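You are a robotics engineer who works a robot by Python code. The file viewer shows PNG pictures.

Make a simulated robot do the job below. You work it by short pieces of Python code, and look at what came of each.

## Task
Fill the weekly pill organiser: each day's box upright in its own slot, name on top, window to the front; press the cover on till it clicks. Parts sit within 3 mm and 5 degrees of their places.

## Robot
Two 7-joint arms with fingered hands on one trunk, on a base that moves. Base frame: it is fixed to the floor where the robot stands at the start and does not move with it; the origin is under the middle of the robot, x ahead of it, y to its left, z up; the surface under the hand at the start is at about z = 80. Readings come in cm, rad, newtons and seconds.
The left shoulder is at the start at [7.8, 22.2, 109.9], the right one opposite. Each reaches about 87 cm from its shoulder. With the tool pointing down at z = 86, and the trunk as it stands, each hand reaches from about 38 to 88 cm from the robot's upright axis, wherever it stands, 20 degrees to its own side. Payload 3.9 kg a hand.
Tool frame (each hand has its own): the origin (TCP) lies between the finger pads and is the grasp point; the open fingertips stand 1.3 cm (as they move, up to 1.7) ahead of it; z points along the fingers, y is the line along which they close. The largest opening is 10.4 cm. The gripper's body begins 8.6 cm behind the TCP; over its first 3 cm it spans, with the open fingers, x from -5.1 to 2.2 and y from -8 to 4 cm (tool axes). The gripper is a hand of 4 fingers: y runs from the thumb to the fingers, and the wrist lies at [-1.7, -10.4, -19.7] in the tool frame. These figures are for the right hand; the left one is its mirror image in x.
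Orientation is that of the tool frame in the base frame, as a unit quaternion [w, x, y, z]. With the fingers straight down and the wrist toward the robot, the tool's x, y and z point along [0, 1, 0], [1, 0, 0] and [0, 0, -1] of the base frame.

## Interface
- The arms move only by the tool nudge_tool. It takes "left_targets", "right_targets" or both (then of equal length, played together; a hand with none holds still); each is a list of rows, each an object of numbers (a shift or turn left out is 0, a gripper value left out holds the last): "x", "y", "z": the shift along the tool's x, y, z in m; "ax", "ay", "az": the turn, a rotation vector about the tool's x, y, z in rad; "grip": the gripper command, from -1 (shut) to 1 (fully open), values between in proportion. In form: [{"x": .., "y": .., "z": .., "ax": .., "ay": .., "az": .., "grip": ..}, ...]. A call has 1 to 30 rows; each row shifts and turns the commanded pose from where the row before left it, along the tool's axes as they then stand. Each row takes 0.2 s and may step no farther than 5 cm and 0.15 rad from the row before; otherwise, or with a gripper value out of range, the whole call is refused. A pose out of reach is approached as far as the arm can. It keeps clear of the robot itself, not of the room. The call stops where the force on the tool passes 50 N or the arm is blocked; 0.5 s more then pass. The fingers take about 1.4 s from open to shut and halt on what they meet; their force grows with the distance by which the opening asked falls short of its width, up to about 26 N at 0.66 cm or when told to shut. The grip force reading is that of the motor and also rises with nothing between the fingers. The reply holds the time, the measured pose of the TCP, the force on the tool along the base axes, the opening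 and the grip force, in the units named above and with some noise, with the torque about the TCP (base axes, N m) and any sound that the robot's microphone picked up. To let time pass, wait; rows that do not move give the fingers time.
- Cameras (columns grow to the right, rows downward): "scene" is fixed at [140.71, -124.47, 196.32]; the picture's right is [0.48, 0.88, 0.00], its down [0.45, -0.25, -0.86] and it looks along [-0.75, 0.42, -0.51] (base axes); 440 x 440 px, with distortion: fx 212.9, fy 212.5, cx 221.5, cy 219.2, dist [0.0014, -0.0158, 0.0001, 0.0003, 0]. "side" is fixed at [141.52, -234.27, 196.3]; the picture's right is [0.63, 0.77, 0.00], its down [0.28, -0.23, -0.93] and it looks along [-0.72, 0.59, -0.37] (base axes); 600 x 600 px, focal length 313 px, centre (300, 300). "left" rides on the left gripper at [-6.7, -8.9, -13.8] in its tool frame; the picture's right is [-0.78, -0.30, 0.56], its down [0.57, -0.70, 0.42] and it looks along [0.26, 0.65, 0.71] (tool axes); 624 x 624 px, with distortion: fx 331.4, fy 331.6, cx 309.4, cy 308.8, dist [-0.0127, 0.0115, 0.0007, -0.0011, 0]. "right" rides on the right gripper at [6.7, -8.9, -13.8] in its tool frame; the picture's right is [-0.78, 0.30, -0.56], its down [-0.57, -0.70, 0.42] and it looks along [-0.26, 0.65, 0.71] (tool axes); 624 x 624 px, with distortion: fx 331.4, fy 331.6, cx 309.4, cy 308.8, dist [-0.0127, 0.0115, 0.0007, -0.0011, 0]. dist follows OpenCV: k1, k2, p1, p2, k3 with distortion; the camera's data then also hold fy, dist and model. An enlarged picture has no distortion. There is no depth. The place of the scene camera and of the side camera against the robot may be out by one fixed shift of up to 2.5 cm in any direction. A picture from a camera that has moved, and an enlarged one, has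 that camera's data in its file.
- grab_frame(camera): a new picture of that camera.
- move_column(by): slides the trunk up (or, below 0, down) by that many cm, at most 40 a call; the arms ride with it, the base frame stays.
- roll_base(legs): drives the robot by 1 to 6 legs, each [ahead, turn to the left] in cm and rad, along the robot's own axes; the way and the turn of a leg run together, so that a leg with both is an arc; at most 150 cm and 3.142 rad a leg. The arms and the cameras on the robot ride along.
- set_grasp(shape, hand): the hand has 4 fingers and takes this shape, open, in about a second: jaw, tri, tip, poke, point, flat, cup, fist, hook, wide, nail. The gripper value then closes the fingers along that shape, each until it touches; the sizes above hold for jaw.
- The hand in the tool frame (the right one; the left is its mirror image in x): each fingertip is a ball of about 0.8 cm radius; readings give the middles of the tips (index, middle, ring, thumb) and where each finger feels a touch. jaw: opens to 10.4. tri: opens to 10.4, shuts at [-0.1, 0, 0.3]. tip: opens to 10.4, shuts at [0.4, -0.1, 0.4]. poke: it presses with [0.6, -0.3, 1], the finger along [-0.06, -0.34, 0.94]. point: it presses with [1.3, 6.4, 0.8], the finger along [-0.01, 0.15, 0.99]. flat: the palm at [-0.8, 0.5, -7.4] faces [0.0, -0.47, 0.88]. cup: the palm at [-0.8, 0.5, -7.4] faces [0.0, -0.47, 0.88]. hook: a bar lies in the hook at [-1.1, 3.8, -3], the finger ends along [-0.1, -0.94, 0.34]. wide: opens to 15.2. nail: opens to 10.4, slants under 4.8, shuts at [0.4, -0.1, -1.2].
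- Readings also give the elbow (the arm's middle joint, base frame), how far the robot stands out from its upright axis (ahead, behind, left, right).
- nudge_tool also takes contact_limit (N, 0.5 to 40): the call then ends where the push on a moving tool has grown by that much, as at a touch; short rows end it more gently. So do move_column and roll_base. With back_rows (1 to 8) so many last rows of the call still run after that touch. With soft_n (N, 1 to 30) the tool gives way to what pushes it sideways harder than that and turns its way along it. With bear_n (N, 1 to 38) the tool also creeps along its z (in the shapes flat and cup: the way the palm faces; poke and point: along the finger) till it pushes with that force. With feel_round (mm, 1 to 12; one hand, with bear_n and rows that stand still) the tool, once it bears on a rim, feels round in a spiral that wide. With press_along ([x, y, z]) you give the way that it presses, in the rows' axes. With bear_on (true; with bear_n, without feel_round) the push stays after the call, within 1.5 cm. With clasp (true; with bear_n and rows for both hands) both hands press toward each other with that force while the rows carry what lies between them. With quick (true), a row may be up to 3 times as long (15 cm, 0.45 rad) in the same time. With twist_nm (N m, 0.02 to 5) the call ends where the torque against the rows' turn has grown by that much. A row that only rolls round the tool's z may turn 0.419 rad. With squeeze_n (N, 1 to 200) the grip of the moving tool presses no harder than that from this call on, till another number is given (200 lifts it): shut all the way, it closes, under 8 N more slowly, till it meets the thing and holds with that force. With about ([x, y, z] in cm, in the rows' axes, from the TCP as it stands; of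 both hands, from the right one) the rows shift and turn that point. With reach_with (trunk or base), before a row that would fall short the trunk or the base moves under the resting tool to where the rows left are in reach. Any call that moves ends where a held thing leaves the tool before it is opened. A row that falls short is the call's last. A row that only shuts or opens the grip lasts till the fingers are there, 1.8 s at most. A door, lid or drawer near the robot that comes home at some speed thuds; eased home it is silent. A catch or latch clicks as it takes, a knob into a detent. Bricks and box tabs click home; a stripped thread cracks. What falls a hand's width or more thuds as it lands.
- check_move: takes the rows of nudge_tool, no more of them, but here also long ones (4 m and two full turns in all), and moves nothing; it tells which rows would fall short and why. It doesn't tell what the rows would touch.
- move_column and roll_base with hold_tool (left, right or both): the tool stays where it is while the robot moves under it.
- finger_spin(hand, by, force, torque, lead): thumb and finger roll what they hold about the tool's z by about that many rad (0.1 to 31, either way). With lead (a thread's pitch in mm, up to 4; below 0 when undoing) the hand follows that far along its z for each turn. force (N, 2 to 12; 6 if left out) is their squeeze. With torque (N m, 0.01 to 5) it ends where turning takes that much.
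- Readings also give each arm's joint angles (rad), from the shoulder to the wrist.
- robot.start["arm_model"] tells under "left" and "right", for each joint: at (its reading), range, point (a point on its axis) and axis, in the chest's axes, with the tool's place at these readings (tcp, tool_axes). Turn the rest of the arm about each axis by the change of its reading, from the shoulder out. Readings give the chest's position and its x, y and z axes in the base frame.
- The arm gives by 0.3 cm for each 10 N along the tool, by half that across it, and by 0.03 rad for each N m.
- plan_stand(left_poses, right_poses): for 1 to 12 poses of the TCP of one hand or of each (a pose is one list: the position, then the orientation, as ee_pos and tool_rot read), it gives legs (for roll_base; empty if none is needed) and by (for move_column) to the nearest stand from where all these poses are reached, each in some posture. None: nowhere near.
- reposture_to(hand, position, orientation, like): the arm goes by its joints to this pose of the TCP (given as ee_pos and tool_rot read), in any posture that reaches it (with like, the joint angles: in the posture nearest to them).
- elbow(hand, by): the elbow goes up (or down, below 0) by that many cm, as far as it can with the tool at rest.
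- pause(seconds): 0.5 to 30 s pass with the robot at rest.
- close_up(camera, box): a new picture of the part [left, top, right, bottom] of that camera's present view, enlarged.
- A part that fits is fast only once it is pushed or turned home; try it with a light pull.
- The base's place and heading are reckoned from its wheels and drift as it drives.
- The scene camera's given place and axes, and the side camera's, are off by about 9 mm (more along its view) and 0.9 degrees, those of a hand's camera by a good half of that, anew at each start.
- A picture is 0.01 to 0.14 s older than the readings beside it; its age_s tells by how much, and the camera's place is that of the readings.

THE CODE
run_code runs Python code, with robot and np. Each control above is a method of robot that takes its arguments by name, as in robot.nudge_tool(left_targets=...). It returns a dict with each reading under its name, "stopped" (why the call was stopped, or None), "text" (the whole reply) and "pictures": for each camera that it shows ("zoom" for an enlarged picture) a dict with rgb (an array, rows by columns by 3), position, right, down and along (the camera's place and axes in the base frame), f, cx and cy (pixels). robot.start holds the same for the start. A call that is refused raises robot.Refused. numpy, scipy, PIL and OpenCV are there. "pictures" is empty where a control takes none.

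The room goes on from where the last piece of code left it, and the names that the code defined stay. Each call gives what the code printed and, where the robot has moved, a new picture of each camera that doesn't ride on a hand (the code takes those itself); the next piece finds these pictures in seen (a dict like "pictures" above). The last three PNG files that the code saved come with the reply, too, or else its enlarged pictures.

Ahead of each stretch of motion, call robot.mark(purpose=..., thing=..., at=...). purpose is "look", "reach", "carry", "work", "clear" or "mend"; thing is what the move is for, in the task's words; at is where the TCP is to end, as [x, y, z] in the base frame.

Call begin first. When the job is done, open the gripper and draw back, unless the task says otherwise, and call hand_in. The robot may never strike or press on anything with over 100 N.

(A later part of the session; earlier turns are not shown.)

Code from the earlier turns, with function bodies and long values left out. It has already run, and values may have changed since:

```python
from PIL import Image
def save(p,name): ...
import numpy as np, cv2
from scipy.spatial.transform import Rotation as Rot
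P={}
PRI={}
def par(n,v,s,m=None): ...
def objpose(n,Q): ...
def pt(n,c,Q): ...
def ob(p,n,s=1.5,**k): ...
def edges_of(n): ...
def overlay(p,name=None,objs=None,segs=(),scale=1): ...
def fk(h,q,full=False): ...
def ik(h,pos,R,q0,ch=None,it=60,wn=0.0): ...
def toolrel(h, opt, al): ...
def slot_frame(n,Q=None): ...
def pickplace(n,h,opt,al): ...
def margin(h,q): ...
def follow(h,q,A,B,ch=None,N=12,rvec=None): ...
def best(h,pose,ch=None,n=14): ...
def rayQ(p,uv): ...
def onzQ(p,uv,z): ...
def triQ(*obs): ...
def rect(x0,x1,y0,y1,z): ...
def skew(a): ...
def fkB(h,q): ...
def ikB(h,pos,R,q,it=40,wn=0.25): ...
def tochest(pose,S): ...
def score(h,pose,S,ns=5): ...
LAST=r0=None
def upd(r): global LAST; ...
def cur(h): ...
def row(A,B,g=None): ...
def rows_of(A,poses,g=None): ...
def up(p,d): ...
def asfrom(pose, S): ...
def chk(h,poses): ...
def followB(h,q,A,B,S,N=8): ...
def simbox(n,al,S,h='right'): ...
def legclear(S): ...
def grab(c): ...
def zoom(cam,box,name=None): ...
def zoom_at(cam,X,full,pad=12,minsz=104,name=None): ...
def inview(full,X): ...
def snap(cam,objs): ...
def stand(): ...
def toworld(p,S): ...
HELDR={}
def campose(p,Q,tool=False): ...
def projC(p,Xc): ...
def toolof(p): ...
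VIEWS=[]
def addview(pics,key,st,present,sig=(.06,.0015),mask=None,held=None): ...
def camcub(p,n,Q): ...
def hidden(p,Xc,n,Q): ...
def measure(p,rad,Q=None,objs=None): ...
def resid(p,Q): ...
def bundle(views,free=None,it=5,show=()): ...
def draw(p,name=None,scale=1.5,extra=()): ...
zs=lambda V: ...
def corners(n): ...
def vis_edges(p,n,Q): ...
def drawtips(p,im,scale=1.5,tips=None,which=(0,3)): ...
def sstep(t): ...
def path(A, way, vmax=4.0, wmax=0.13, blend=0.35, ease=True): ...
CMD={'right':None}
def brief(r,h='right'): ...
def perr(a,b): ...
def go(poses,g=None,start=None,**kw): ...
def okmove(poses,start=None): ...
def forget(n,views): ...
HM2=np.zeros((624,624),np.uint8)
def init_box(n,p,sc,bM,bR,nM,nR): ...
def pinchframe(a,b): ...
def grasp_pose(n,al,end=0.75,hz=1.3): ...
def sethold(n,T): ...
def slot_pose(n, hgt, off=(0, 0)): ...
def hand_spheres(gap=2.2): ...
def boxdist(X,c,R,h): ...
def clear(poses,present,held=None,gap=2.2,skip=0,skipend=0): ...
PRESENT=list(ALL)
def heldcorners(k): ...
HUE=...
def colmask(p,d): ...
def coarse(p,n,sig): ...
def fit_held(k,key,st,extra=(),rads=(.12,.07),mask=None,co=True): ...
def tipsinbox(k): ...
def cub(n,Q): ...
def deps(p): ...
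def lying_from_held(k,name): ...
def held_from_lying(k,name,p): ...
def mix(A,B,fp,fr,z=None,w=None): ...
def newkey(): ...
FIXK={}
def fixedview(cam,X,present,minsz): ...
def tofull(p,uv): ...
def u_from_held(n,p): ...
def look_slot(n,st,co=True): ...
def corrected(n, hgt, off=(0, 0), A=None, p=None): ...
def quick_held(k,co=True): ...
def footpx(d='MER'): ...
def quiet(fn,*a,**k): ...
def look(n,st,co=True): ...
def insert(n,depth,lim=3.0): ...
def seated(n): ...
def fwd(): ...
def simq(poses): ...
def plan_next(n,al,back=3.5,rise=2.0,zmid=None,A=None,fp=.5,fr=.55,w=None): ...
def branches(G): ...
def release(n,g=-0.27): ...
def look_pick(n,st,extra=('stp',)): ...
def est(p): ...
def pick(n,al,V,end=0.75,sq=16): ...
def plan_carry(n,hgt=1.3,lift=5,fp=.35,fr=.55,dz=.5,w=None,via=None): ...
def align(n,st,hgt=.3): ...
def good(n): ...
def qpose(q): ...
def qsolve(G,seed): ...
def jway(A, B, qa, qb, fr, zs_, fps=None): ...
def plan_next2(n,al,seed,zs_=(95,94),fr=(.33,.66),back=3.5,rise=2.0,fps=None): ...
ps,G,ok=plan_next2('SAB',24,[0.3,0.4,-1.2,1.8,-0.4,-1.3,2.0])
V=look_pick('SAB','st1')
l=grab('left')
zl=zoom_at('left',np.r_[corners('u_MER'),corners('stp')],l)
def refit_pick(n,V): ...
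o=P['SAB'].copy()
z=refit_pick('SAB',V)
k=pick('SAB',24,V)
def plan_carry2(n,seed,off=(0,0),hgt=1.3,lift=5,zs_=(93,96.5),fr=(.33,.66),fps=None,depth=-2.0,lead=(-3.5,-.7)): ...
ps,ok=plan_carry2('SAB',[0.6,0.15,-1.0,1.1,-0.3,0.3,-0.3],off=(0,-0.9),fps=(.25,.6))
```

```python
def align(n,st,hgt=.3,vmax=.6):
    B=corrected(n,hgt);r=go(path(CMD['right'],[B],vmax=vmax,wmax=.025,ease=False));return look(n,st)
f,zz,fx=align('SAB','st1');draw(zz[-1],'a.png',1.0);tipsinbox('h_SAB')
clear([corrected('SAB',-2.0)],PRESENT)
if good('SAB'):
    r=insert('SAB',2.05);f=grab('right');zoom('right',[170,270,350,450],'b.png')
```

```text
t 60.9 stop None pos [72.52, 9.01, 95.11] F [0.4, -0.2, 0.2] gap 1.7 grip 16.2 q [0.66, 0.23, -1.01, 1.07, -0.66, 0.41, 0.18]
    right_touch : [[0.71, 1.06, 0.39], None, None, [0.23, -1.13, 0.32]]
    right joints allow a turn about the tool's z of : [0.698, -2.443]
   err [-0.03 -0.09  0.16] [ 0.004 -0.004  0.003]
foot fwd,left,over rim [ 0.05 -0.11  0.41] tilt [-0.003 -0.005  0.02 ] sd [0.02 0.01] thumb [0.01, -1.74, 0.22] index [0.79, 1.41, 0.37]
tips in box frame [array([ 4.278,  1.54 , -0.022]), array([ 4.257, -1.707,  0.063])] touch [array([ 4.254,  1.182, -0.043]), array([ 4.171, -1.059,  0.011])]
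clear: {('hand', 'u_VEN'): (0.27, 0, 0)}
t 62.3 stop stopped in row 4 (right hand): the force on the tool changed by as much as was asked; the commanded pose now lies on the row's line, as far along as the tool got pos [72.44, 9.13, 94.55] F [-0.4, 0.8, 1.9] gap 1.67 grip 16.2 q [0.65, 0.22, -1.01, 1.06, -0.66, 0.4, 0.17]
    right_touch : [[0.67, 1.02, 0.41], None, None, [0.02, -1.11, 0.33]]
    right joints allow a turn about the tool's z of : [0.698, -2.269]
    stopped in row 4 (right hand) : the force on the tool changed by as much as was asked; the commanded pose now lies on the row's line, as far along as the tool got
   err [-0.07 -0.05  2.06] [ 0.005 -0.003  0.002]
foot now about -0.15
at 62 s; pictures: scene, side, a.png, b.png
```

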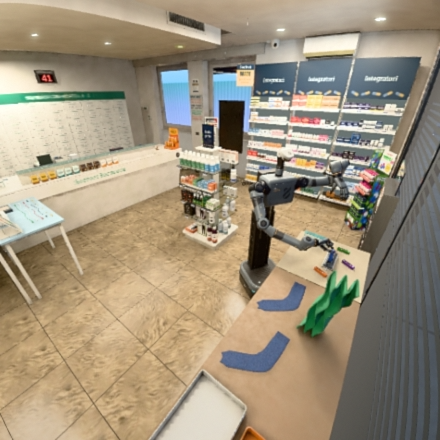

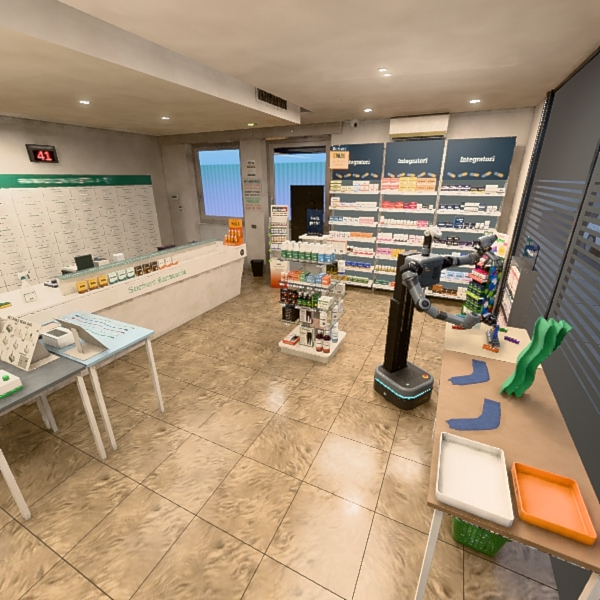

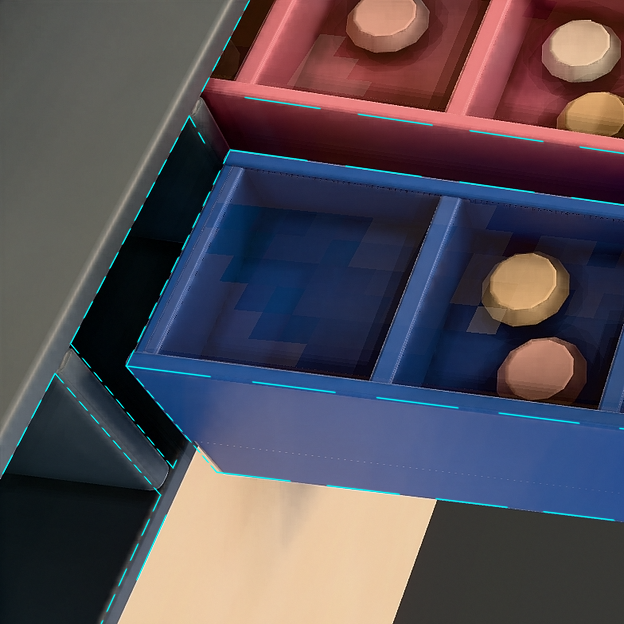

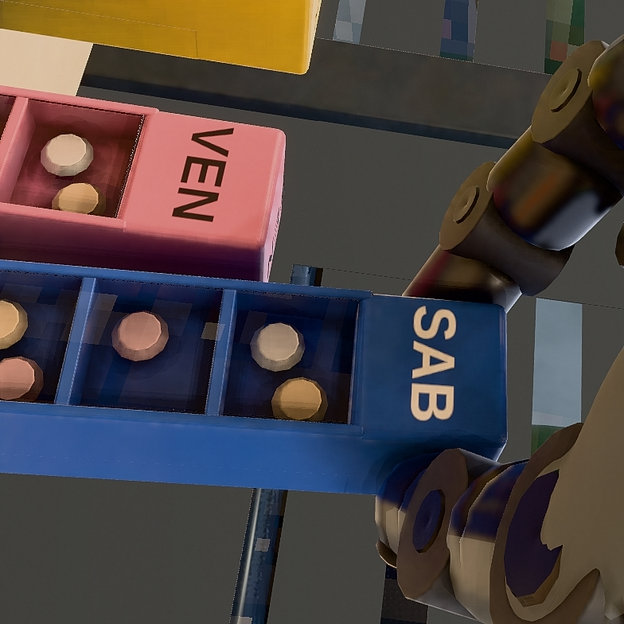

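```python
f,zz,fx=look('SAB','st1');draw(zz[-1],'a.png',1.5);save(fx[0],'b.png');print(LAST['right_ft_torque'])
```

```text
foot fwd,left,over rim [ 0.28 -0.44  0.18] tilt [ 0.033 -0.198 -0.113] sd [0.03 0.02] thumb [-0.05, -1.7, 0.27] index [0.79, 1.41, 0.37]
[-0.01, 0.01, -0.03]
at 62 s; pictures: a.png, b.png
```

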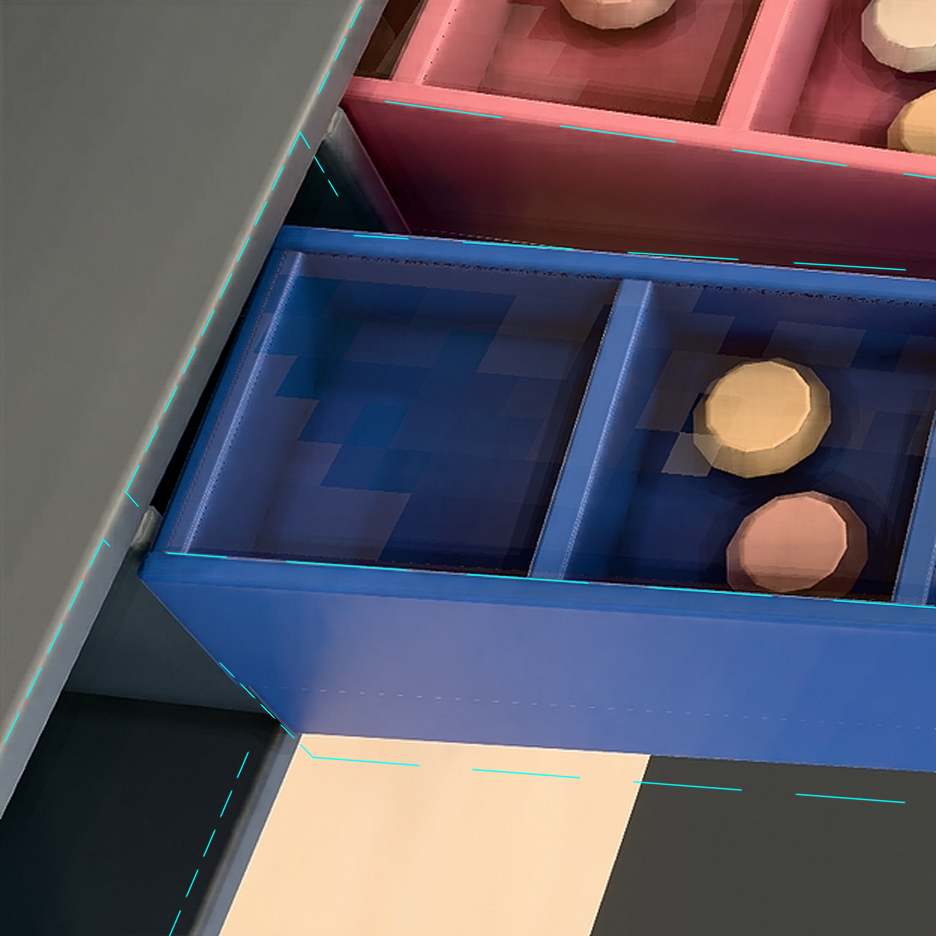

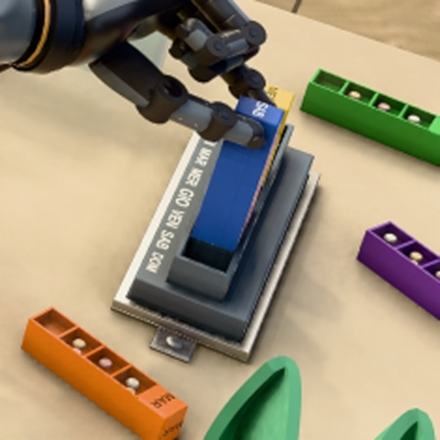

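```python
HUE['SAB']=(223,11,.47)
P['h_SAB']=PRI['h_SAB'][0].copy()
robot.mark(purpose='mend',thing='SAB box',at=(cur('right')[0]+[0,0,.45]).tolist())
A=cur('right');r=go([up(A,.25),up(A,.45)],start=A)
f,zz,fx=look('SAB','st1');draw(zz[-1],'a.png',1.2);draw(zz[0],'b.png',1.0)
```

```text
t 62.9 stop None pos [72.42, 9.01, 94.91] F [-0.3, 0.9, 0.4] gap 1.67 grip 15.9 q [0.65, 0.23, -1.01, 1.08, -0.67, 0.39, 0.18]
    right_touch : [[0.69, 1.01, 0.39], None, None, [0.18, -1.16, 0.29]]
    right joints allow a turn about the tool's z of : [0.698, -2.269]
   err [-0.02 -0.12 -0.09] [-0.     0.001 -0.   ]
foot fwd,left,over rim [-0.06 -0.31  0.23] tilt [-0.017  0.002  0.002] sd [0.02 0.01] thumb [-0.01, -1.65, 0.26] index [0.79, 1.41, 0.37]
at 63 s; pictures: scene, side, a.png, b.png
```

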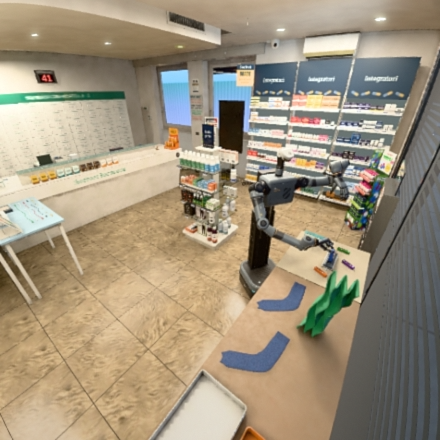

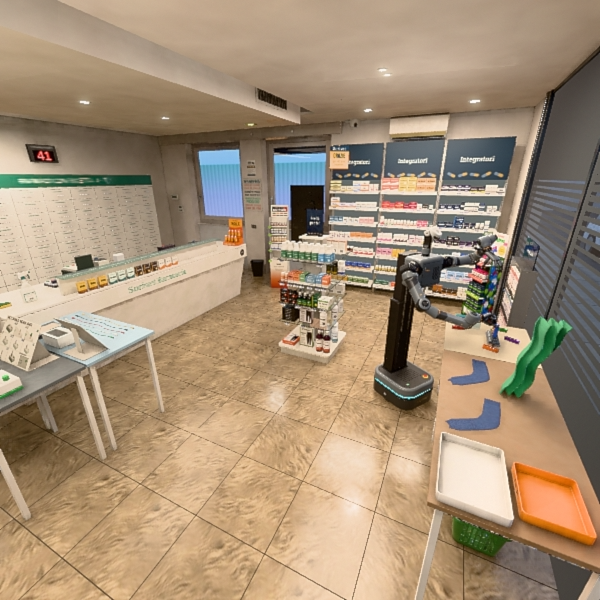

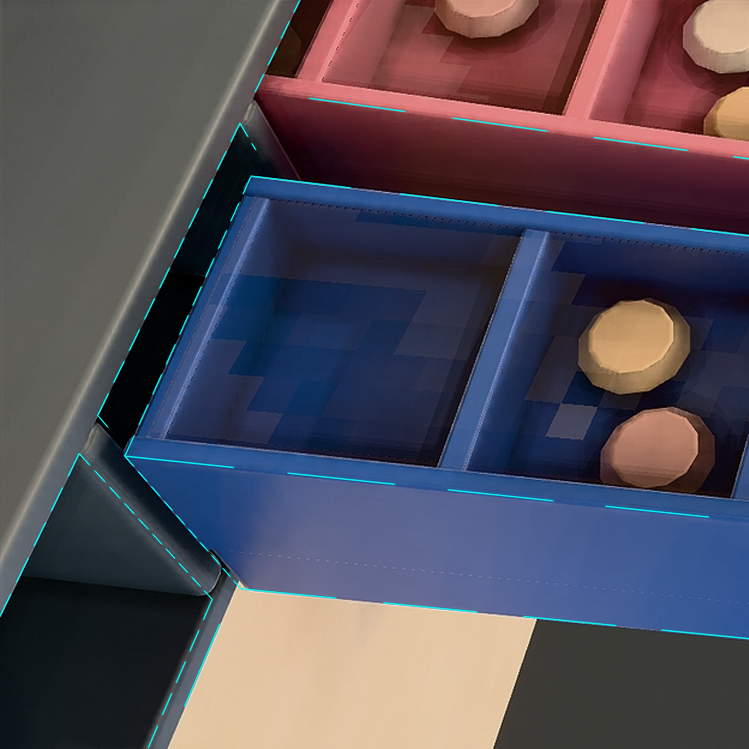

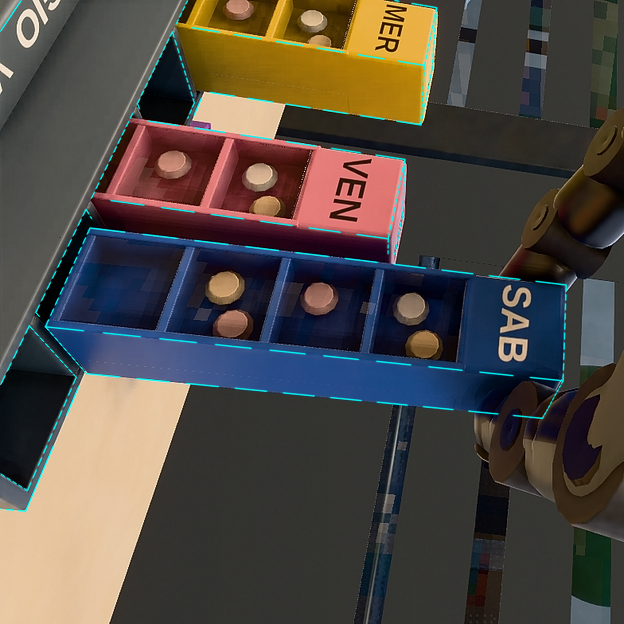

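```python
robot.mark(purpose='carry',thing='SAB box',at=corrected('SAB',-2.05)[0].tolist())
f,zz,fx=align('SAB','st1',hgt=.18,vmax=.2);draw(zz[-1],'a.png',1.0)
def good(n): v=P['u_'+n];return abs(v[0])<.12 and abs(v[1])<.09 and np.abs(v[3:]).max()<.03
if good('SAB'):
    r=insert('SAB',2.05);zoom('right',[170,270,350,450],'b.png')
```

```text
t 63.7 stop None pos [72.55, 9.25, 94.9] F [0.0, 0.5, 0.1] gap 1.67 grip 16.4 q [0.65, 0.22, -1.0, 1.07, -0.66, 0.39, 0.18]
    right_touch : [[0.66, 0.93, 0.43], None, None, [0.2, -1.23, 0.29]]
    right joints allow a turn about the tool's z of : [0.698, -2.443]
   err [ 0.13 -0.02 -0.06] [-0.003 -0.002 -0.006]
foot fwd,left,over rim [0.05 0.04 0.2 ] tilt [-0.013  0.024 -0.057] sd [0.02 0.02] thumb [-0.01, -1.65, 0.26] index [0.79, 1.41, 0.37]
at 64 s; pictures: scene, side, a.png
```

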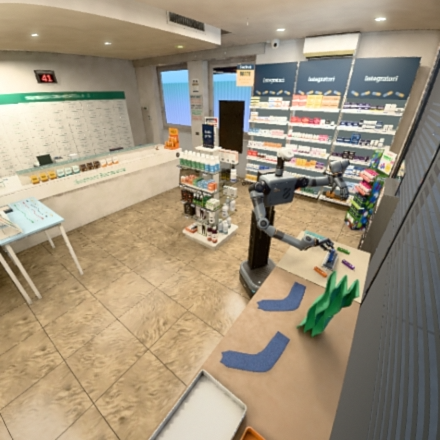

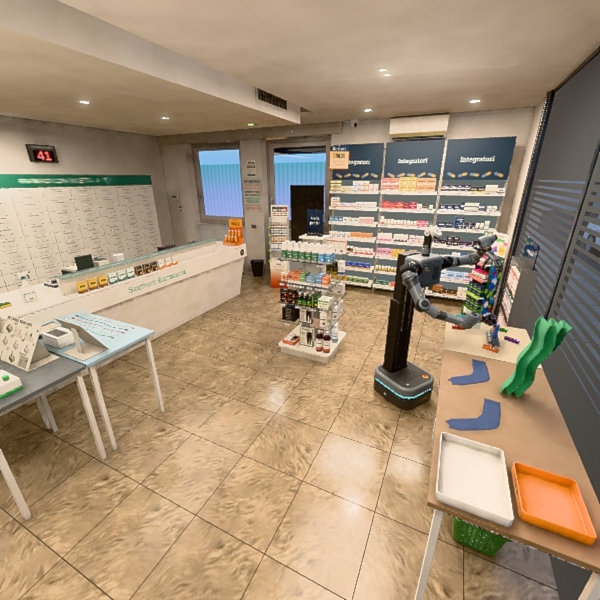

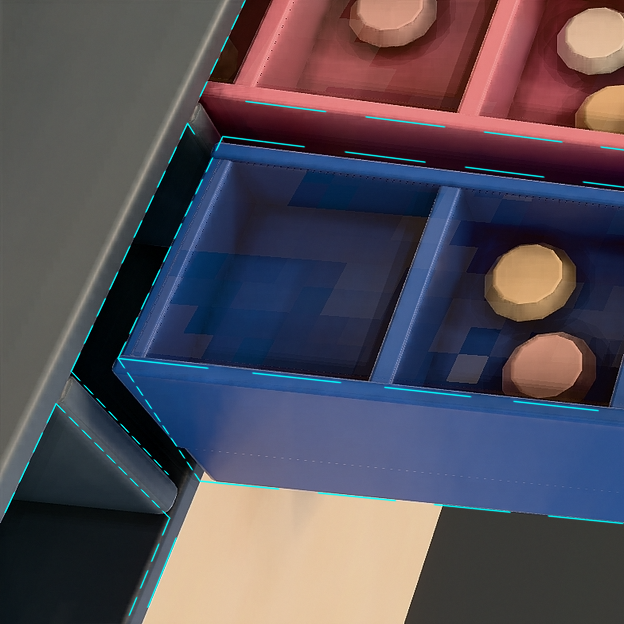

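```python
par('wall',[0.14],0.01)
_cub2=cub
def cub(n,Q):
    if n[:4]=='s_u_':
        c,R,h=_cub2(n[2:],Q);return c+R@np.array([-.9,0,h[2]-.01]),R,np.array([h[0]-1.1,h[1]-Q['wall'][0],0])
    return _cub2(n,Q)
_deps1=deps
def deps(p): return _deps1(p)|{m[0][2:] for m in p['M'] if m[0][:4]=='s_u_'}|{'wall'}
_ve1=vis_edges
def vis_edges(p,n,Q):
    E,c,R,h=_ve1(p,n,Q)
    if n[:4]=='s_u_': E=[e for e in E if e[0]==0]
    elif p['cam']=='right' and n[:2] in('u_','h_') and 'cov' not in n: E=[e for e in E if e[5] or e[0]!=0]
    return E,c,R,h
_hid0=hidden
def hidden(p,Xc,n,Q):
    if n[:4]=='s_u_': n=n[2:]
    return _hid0(p,Xc,n,Q)
def look_slot(n,st,co=True):
    k='h_'+n;u='u_'+n;key=newkey()
    f,zz=fit_held(k,key,st,extra=[corners('blk')],rads=(.12,.08),co=co)
    par(u,u_from_held(n,zz[0]),[1,1,1,.1,.1,.1])
    c,R,h=cub(u,P);foot=np.r_[c+(np.array([(a,b,d) for a in(-1,-.5) for b in(-1,1) for d in(-1,1)])*h)@R.T,corners('s_'+n)]
    zf=zoom_at('right',foot,f,pad=14);zf.update({q:zz[0][q] for q in('key','stand','tool','mask')});zz=zz+[zf]
    VIEWS[:]=[p for p in VIEWS if p['key']!=key]
    X=np.r_[corners(u),corners('stp')];fx=[fixedview('scene',X,PRESENT+[u],36),fixedview('side',X,PRESENT+[u],40)]
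    for p in fx:
        for rad in(.4,.25): measure(p,rad,objs=[m for m in PRESENT if m!='cov' and m[:2]!='u_']);bundle([p],free=[p['key']],it=2)
        FIXK[p['cam']]=P[p['key']].copy()
    for rad in(.1,.06):
        for p in zz: p['present']=PRESENT+[u,'s_'+u];measure(p,rad,objs=[m for m in p['present'] if m!='cov' and (m[:2]!='u_' or m==u)])
        for p in fx: measure(p,.25,objs=[m for m in p['present'] if m!='cov' and (m[:2]!='u_' or m==u)])
        bundle(zz+fx,free=[u,key]+[p['key'] for p in fx],it=3,show=[u])
    c,R,h=camcub(zz[0],u,P);o,Rc=campose(zz[0],P,True);P[k]=np.r_[o+Rc@c,Rot.from_matrix(HELDR[k].T@Rc@R).as_rotvec()]
    return f,zz,fx
P['h_SAB']=PRI['h_SAB'][0].copy()
f,zz,fx=look('SAB','st1');draw(zz[-1],'a.png',1.4);
```

```text
foot fwd,left,over rim [0.05 0.02 0.22] tilt [-0.005 -0.    -0.015] sd [0.02 0.01] thumb [-0.01, -1.65, 0.26] index [0.79, 1.41, 0.37]
at 64 s; pictures: a.png
```

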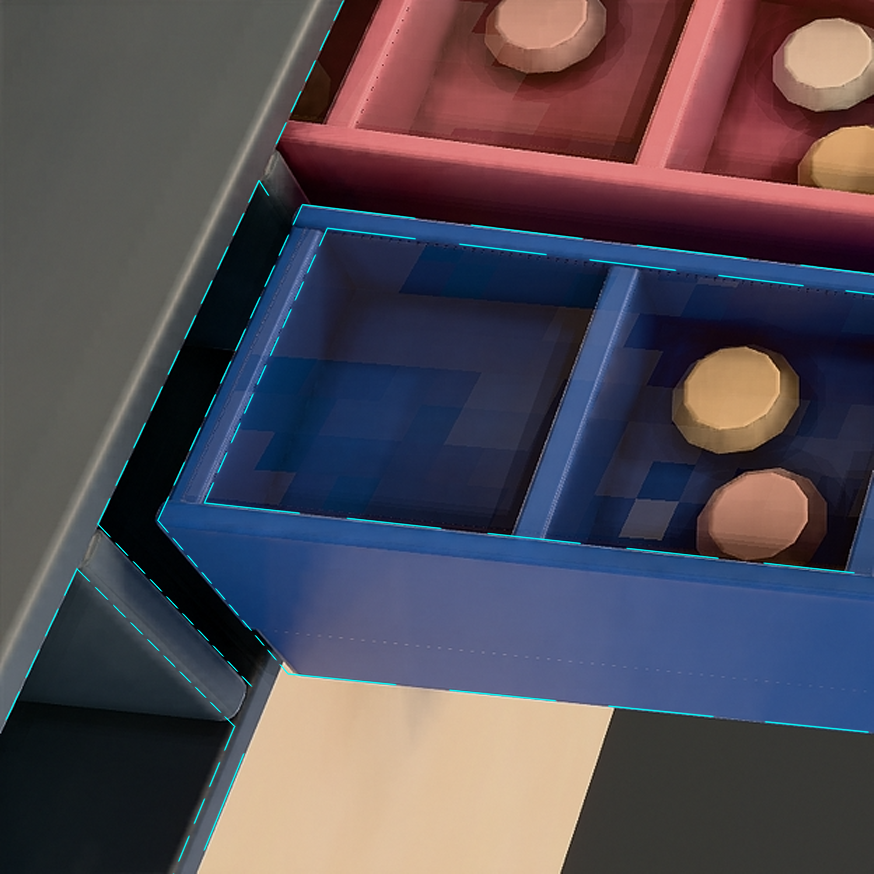

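```python
P['u_SAB'][5]*=0.5
r=insert('SAB',2.05);zoom('right',[170,270,350,450],'b.png');
```

```text
t 65.3 stop None pos [72.57, 9.07, 92.64] F [-0.1, 0.2, -0.8] gap 1.67 grip 16.2 q [0.62, 0.16, -0.97, 0.98, -0.63, 0.46, 0.09]
    right_touch : [[0.69, 0.94, 0.42], None, None, [0.19, -1.23, 0.27]]
    right joints allow a turn about the tool's z of : [0.698, -2.443]
   err [ 0.16 -0.11 -0.04] [-0.002  0.002  0.001]
foot now about -2.04
at 65 s; pictures: scene, side, b.png
```

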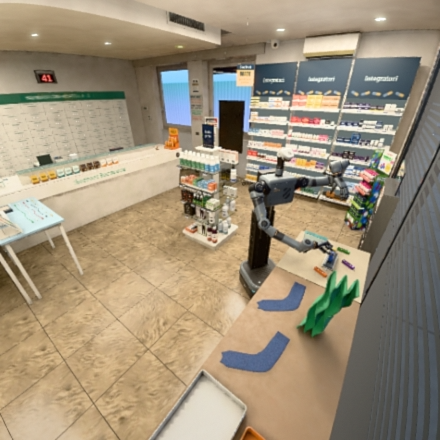

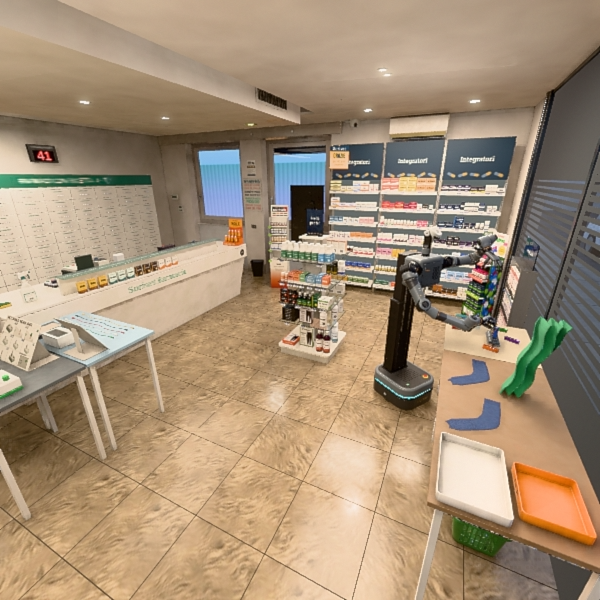

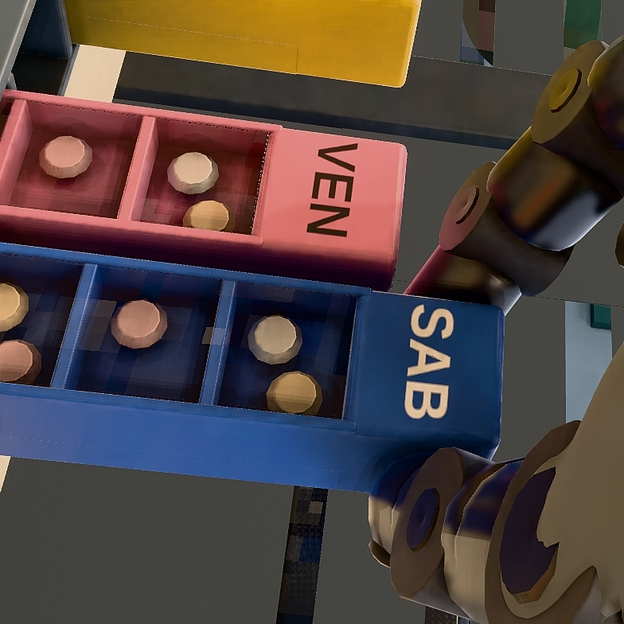

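```python
r=release('SAB',-0.48);zoom('right',[120,250,350,480],'a.png')
seated('SAB')
for al in(26,):
    ps,G,ok=plan_next2('LUN',al,[-0.2,0.0,-1.2,1.6,-0.9,-1.5,2.3],zs_=(96,96))
```

```text
t 66.8 stop None pos [72.57, 9.07, 92.68] F [0.2, -0.4, -0.5] gap 2.7 grip 0.0 q [0.62, 0.16, -0.97, 0.98, -0.63, 0.46, 0.09]
    left_mean force : [0.01, -0.05, -0.02]
    right_mean force : [-0.03, -0.06, 0.0]
    right joints allow a turn about the tool's z of : [0.698, -2.443]
LUN 26 26 rows [41.8  8.6 81.5] [-0.47 -0.08 -1.29  1.72 -1.12 -1.53  2.17]
clear: {('hand', 'LUN'): (1.55, 25, 0)}
check: every row is in reach
sim margin 0.26 err 0.0 q end [-0.32 -0.14 -1.23  1.43 -1.03 -1.44  2.34] elbow [  7.637 -15.249 102.232]
at 67 s; pictures: scene, side, a.png
```

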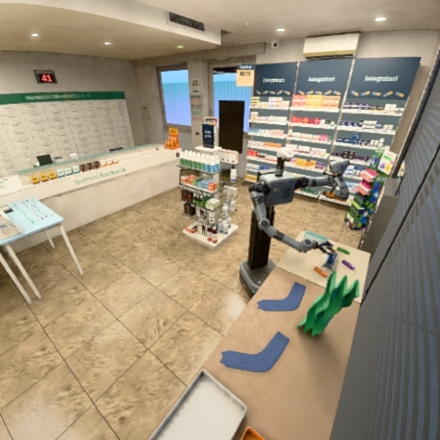

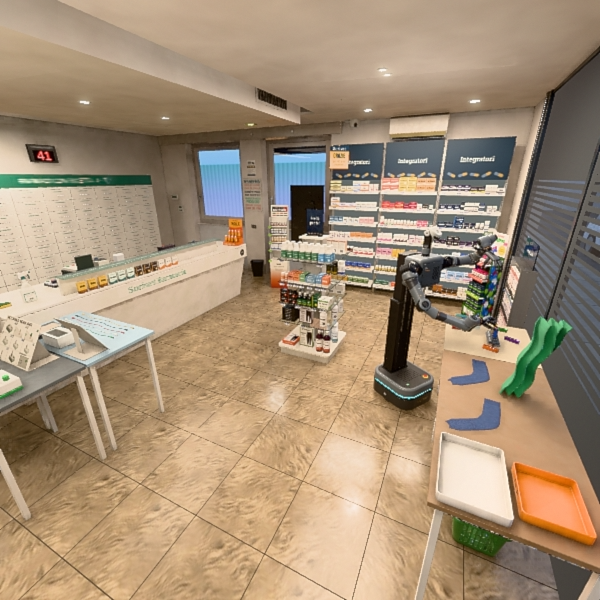

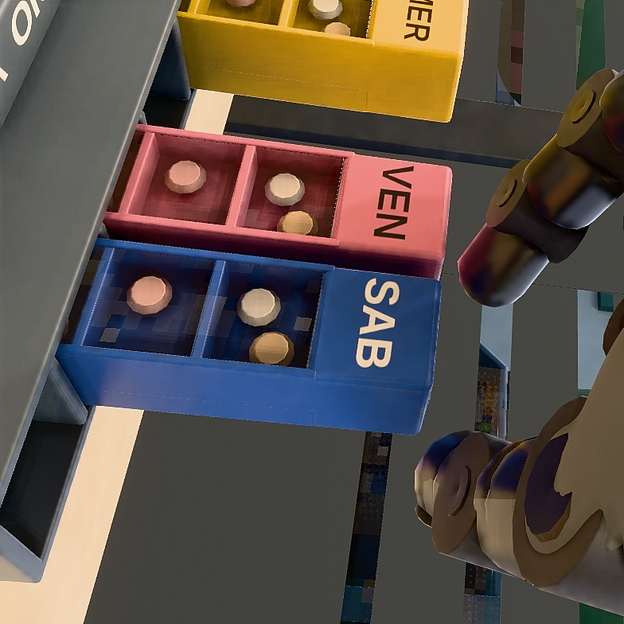

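```python
m=clear([G],[n for n in PRESENT if n!='LUN'],gap=4.1)
Sx=hand_spheres(4.1);print(min((boxdist(T+Sx[:,:3]@Rt.T,*cub('cov',P))-Sx[:,3]).min() for T,Rt in ps+[G]))
robot.mark(purpose='reach',thing='LUN box',at=G[0].tolist())
r=go(ps,g=[-0.48]*3+[-0.22]*(len(ps)-3))
def look_pick(n,st,extra=('stp',)):
    key=newkey();V=snap('right',[n]+list(extra));zz=zs(V);addview(zz,key,st,PRESENT,mask=HM2);old=P[n].copy();z=V[n]
    for rad in(.2,.1):
        for p in zz: measure(p,rad,objs=[m for m in PRESENT if m!=n and m[:2]!='u_'])
        quiet(bundle,zz,free=[key],it=3)
    coarse(z,n,np.array([1,1,.2]))
    if np.abs(P[n]-old)[:2].max()>.4: print('BOX HAS MOVED',P[n]-old);forget(n,[p for p in VIEWS if p['key']!=key]);PRI[n]=(P[n].copy(),PRI[n][1])
    else: P[n][2]=old[2]
    for rad in(.18,.1,.07):
        for p in zz: measure(p,rad,objs=[m for m in PRESENT if m[:2]!='u_'])
        quiet(bundle,zz,free=[n,key],it=3)
    print(n,'moved by',np.round(P[n]-old,3),'key',np.round(P[key],3));Image.fromarray(drawtips(z,draw(z,scale=1.1),1.1)).save('a.png');return V
V=look_pick('LUN','st1',extra=('stp','cov'));save(V['full'],'b.png')
```

```text
clear: {('hand', 'table'): (0.29, 0, 0)}
3.159410170363805
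t 72.5 stop None pos [40.89, 7.87, 84.21] F [-0.2, 0.2, 0.1] gap 4.06 grip 0.1 q [-0.14, -0.04, -1.38, 1.56, -0.83, -1.66, 2.4]
    right joints allow a turn about the tool's z of : [0.0, -4.887]
   err [ 0.15  0.19 -0.12] [-0.004  0.001 -0.006]
LUN moved by [-0.05  -0.011  0.001] key [ 0.029  0.046  0.023 -0.    -0.001  0.001]
at 73 s; pictures: scene, side, a.png, b.png
```

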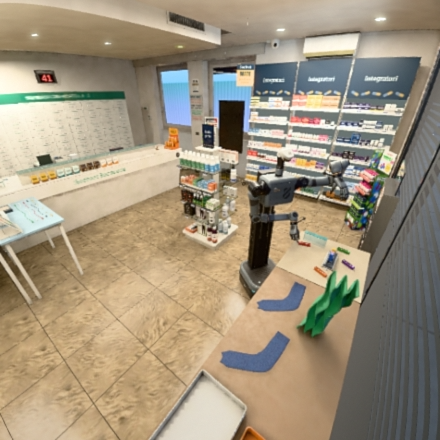

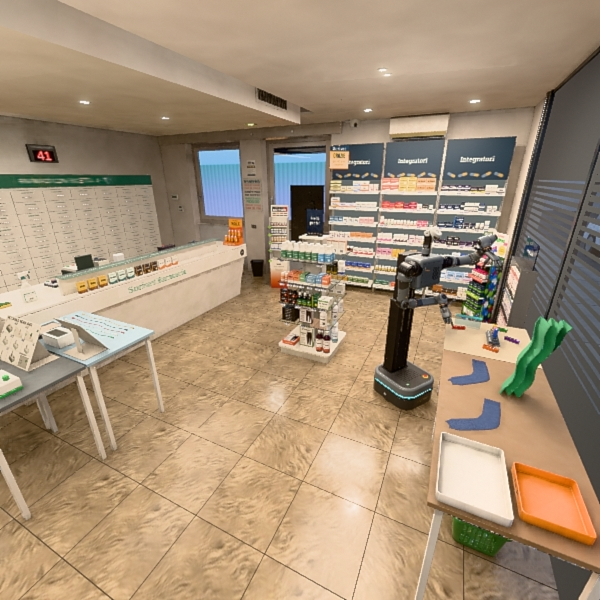

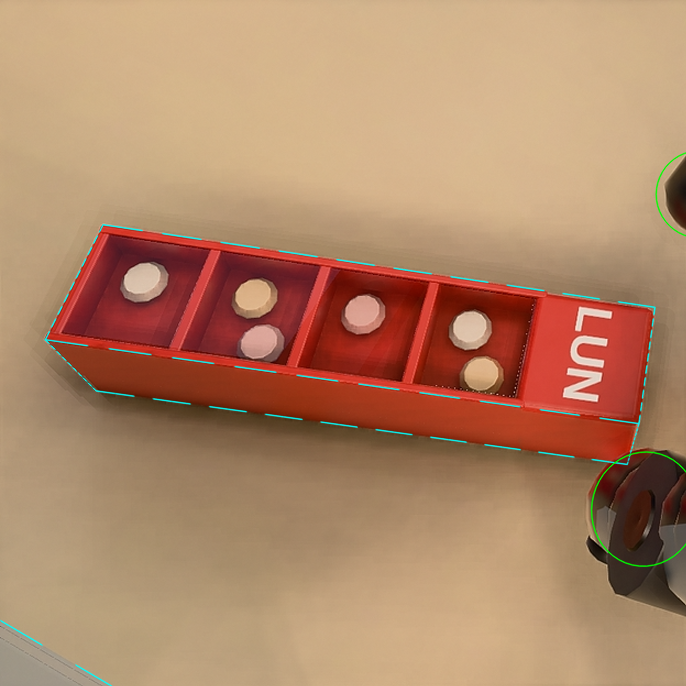

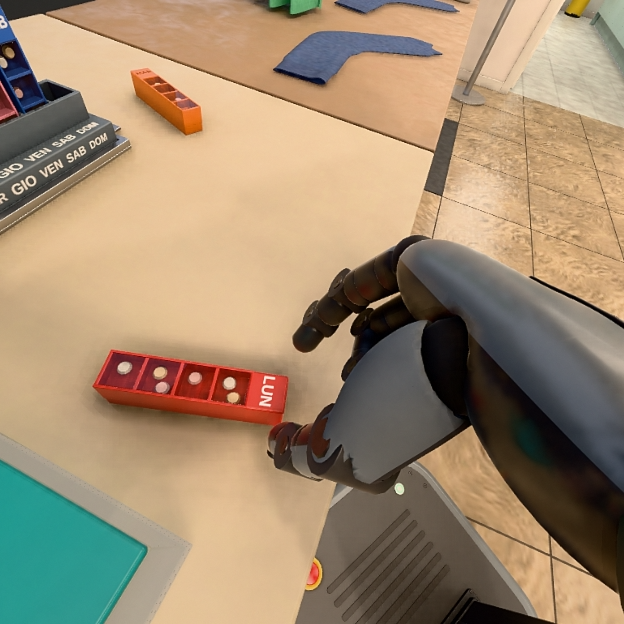

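```python
k=pick('LUN',26,V)
if k: ps,ok=plan_carry2('LUN',[0.7,0.1,-1.1,1.0,-0.3,0.3,-0.1],off=(0,0.3),lift=8,zs_=(97,99),fps=(.25,.6),depth=-3.8,lead=(-3.5,.5))
```

```text
check: every row is in reach
t 73.8 stop None pos [41.85, 8.48, 81.49] F [0.1, -0.1, -0.1] gap 4.06 grip 0.0 q [-0.02, -0.04, -1.42, 1.46, -0.7, -1.65, 2.51]
    right joints allow a turn about the tool's z of : [0.175, -5.411]
   err [ 0.06 -0.07  0.04] [-0.003  0.002 -0.004]
t 75.5 stop None pos [41.83, 8.47, 81.49] F [-0.6, 0.6, -0.4] gap 1.8 grip 16.1 q [-0.02, -0.04, -1.42, 1.46, -0.7, -1.65, 2.51]
    left_mean force : [-0.02, -0.06, -0.15]
    right_mean force : [0.12, 0.26, 0.07]
    right_touch : [[0.56, 1.01, 0.32], None, None, [-0.01, -1.08, 0.15]]
    right joints allow a turn about the tool's z of : [0.175, -5.411]
[[0.89, 1.44, 0.43], [-1.12, -0.32, -5.04], [-2.96, -0.74, -5.85], [-0.19, -1.81, 0.19]]
tips in box frame [array([ 4.115,  1.58 , -0.085]), array([ 4.022, -1.847,  0.105])] touch [array([ 4.293,  1.056, -0.067]), array([ 4.136, -1.103,  0.121])]
[ 3.794 -1.435  2.084  0.044  0.003  0.128]
27 rows [ 0.69  0.17 -1.3   1.34 -0.41 -0.05  0.02]
clear: {('box', 'cov'): (1.17, 19, 2), ('box', 'blk'): (1.3, 26, 0)}
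check: every row is in reach
sim margin 0.25 err 0.0 q end [ 0.54 -0.12 -0.95  0.88 -0.94  0.3   0.15] elbow [ 30.448 -18.701 105.753]
at 75 s; pictures: scene, side, a.png
```

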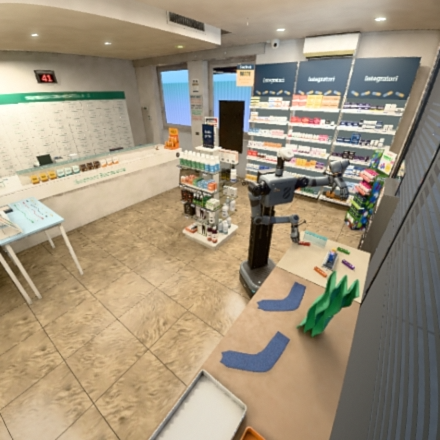

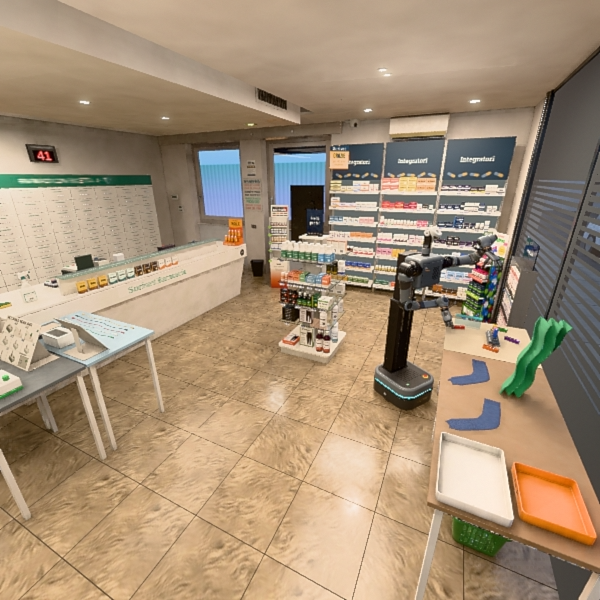

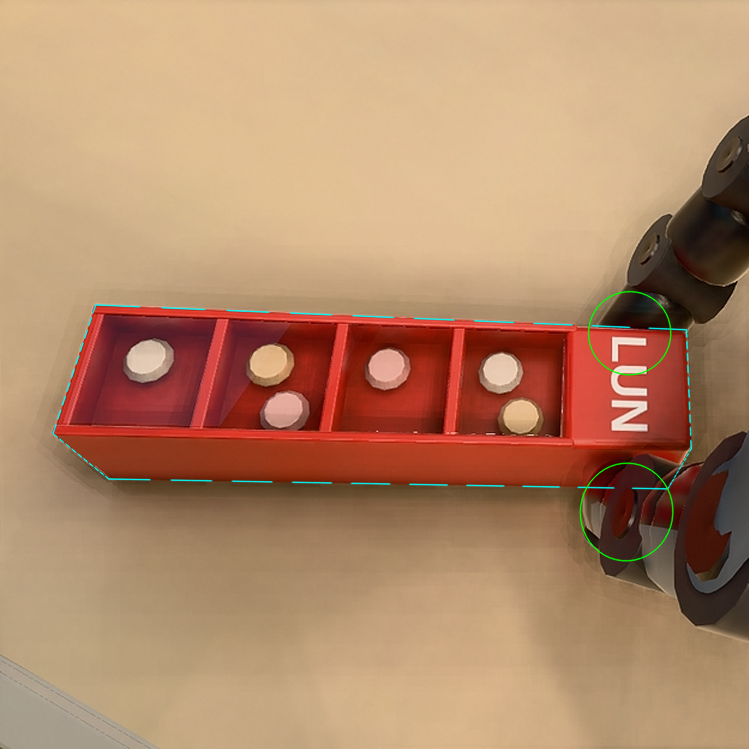

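```python
ps,ok=plan_carry2('LUN',[0.7,0.1,-1.1,1.0,-0.3,0.3,-0.1],off=(0,0),lift=8,zs_=(98,101),fps=(.25,.68),depth=-3.8,lead=(-3,0))
m=clear(ps,['cov','u_MER'],held='h_LUN',skip=2)
if ok and m>2:
    robot.mark(purpose='carry',thing='LUN box',at=slot_pose('LUN',-3.8)[0].tolist())
    r=go(ps);f,zz,fx=look('LUN','st1');draw(zz[-1],'a.png',1.2);draw(fx[0],'b.png',1.5)
```

```text
27 rows [ 0.7   0.17 -1.29  1.32 -0.4  -0.03  0.02]
clear: {('box', 'blk'): (1.3, 26, 0), ('box', 'cov'): (1.73, 4, 0)}
check: every row is in reach
sim margin 0.25 err 0.0 q end [ 0.55 -0.1  -1.    0.89 -0.85  0.27  0.11] elbow [ 30.825 -19.111 105.914]
clear: {('box', 'cov'): (1.73, 4, 0)}
at 75 s; pictures: scene, side
```

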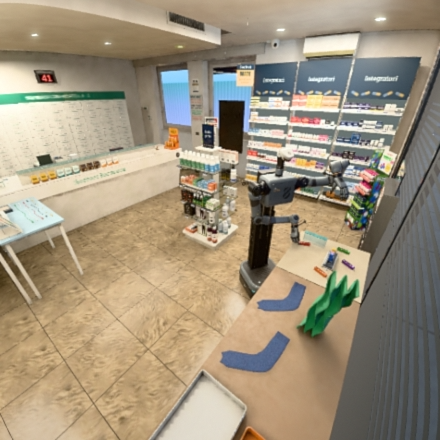

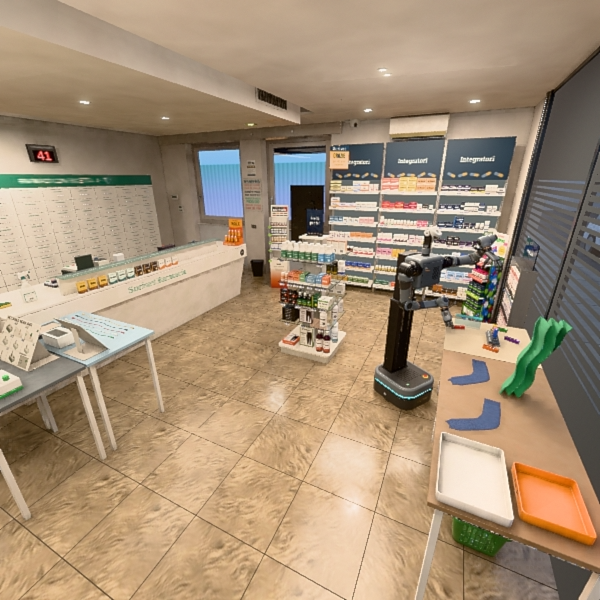

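```python
def lft(): return objpose('org',P)[1][:,1]
def plan_carry2(n,seed,off=(0,0),hgt=1.3,lift=5,zs_=(93,96.5),fr=(.33,.66),fps=None,depth=-2.0,lead=(-3.5,-.7),side=0):
    A=CMD['right'];B=slot_pose(n,hgt,off);B2=slot_pose(n,hgt+.5,(off[0]+lead[0],off[1]+lead[1]));W1=(A[0]+[0,0,lift]+lft()*side,A[1]);qa=np.array(LAST['right_joint angles']);qb=qsolve(B2,seed)
    ps=path(A,[W1]+jway(W1,B2,qa,qb,fr,zs_,fps)+[B2,B],vmax=3.2,wmax=.14,blend=.45);print(len(ps),'rows',np.round(qb,2))
    m=clear(ps,PRESENT,held='h_'+n,skip=2);ok=okmove(ps+[slot_pose(n,depth)]);simq(ps+[slot_pose(n,depth)]);return ps,ok and m>1.0
ps,ok=plan_carry2('LUN',[0.7,0.1,-1.1,1.0,-0.3,0.3,-0.1],off=(0,0),lift=9.5,zs_=(98,101),fps=(.25,.68),depth=-3.8,lead=(-3,0),side=-2)
sv=P['h_LUN'].copy();P['h_LUN']=np.array([3.794,-1.435,2.084,0.044,0.003,0.128]);m=clear(ps,['cov','u_MER'],held='h_LUN',skip=0);P['h_LUN']=sv
if ok and m>1.3:
    robot.mark(purpose='carry',thing='LUN box',at=slot_pose('LUN',-3.8)[0].tolist())
    r=go(ps);f,zz,fx=look('LUN','st1');draw(zz[-1],'a.png',1.2);draw(fx[0],'b.png',1.5)
```

```text
28 rows [ 0.7   0.17 -1.29  1.32 -0.4  -0.03  0.02]
clear: {('box', 'blk'): (1.3, 27, 0), ('box', 'cov'): (2.61, 22, 3)}
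check: every row is in reach
sim margin 0.24 err 0.0 q end [ 0.56 -0.1  -1.01  0.89 -0.83  0.27  0.1 ] elbow [ 30.89  -19.181 105.943]
clear: {('box', 'table'): (1.53, 0, 32), ('hand', 'table'): (1.9, 0, 0), ('box', 'u_MER'): (1.91, 27, 1)}
t 81.7 stop None pos [67.08, 20.84, 95.93] F [0.1, -0.3, -0.7] gap 1.81 grip 15.5 q [0.67, 0.02, -1.08, 1.06, -1.02, 0.18, 0.49]
    right_touch : [[0.71, 0.96, 0.25], None, None, [0.2, -1.15, 0.42]]
    right joints allow a turn about the tool's z of : [0.175, -1.745]
   err [ 0.04 -0.26  0.05] [ 0.001  0.    -0.004]
foot fwd,left,over rim [ 0.01 -0.16  1.37] tilt [-0.012 -0.006 -0.004] sd [0.02 0.01] thumb [0.1, -1.72, 0.26] index [0.89, 1.44, 0.43]
at 82 s; pictures: scene, side, a.png, b.png
```

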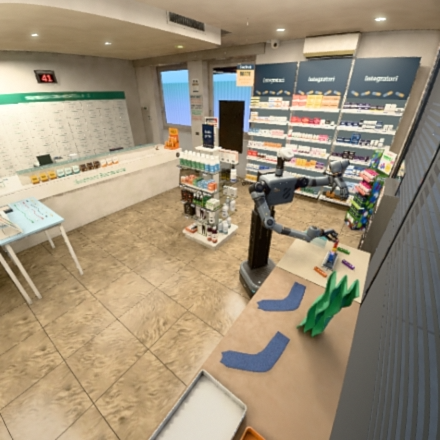

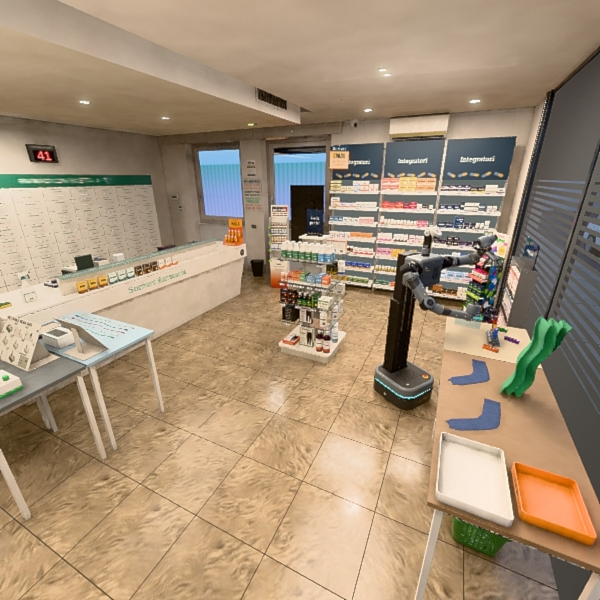

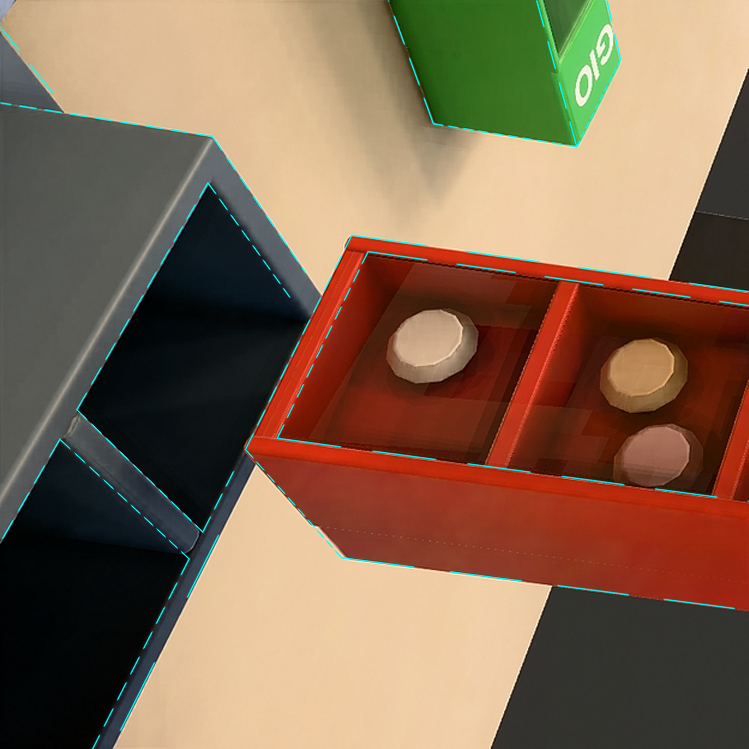

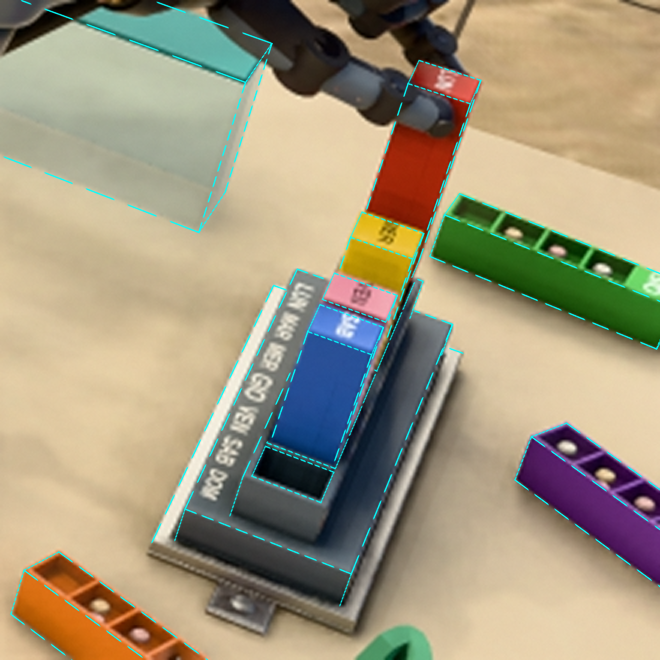

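```python
f,zz,fx=align('LUN','st1',hgt=.22,vmax=.45);draw(zz[-1],'a.png',1.0)
m=clear([corrected('LUN',-3.8)],PRESENT)
if good('LUN') and m>0:
    r=insert('LUN',3.95);save(grab('right'),'b.png')
```

```text
t 82.8 stop None pos [67.1, 20.99, 94.72] F [0.2, -0.4, -0.2] gap 1.77 grip 16.1 q [0.63, -0.01, -1.04, 1.01, -1.01, 0.22, 0.42]
    right_touch : [[0.76, 1.02, 0.48], None, None, [0.07, -1.04, 0.26]]
    right joints allow a turn about the tool's z of : [0.175, -1.745]
   err [ 0.04 -0.17 -0.01] [-0.001  0.    -0.007]
foot fwd,left,over rim [ 0.13 -0.39  0.23] tilt [-0.04  -0.004  0.014] sd [0.02 0.02] thumb [0.03, -1.69, 0.32] index [0.89, 1.44, 0.43]
clear: {('hand', 'u_MER'): (-0.05, 0, 4)}
at 83 s; pictures: scene, side, a.png
```

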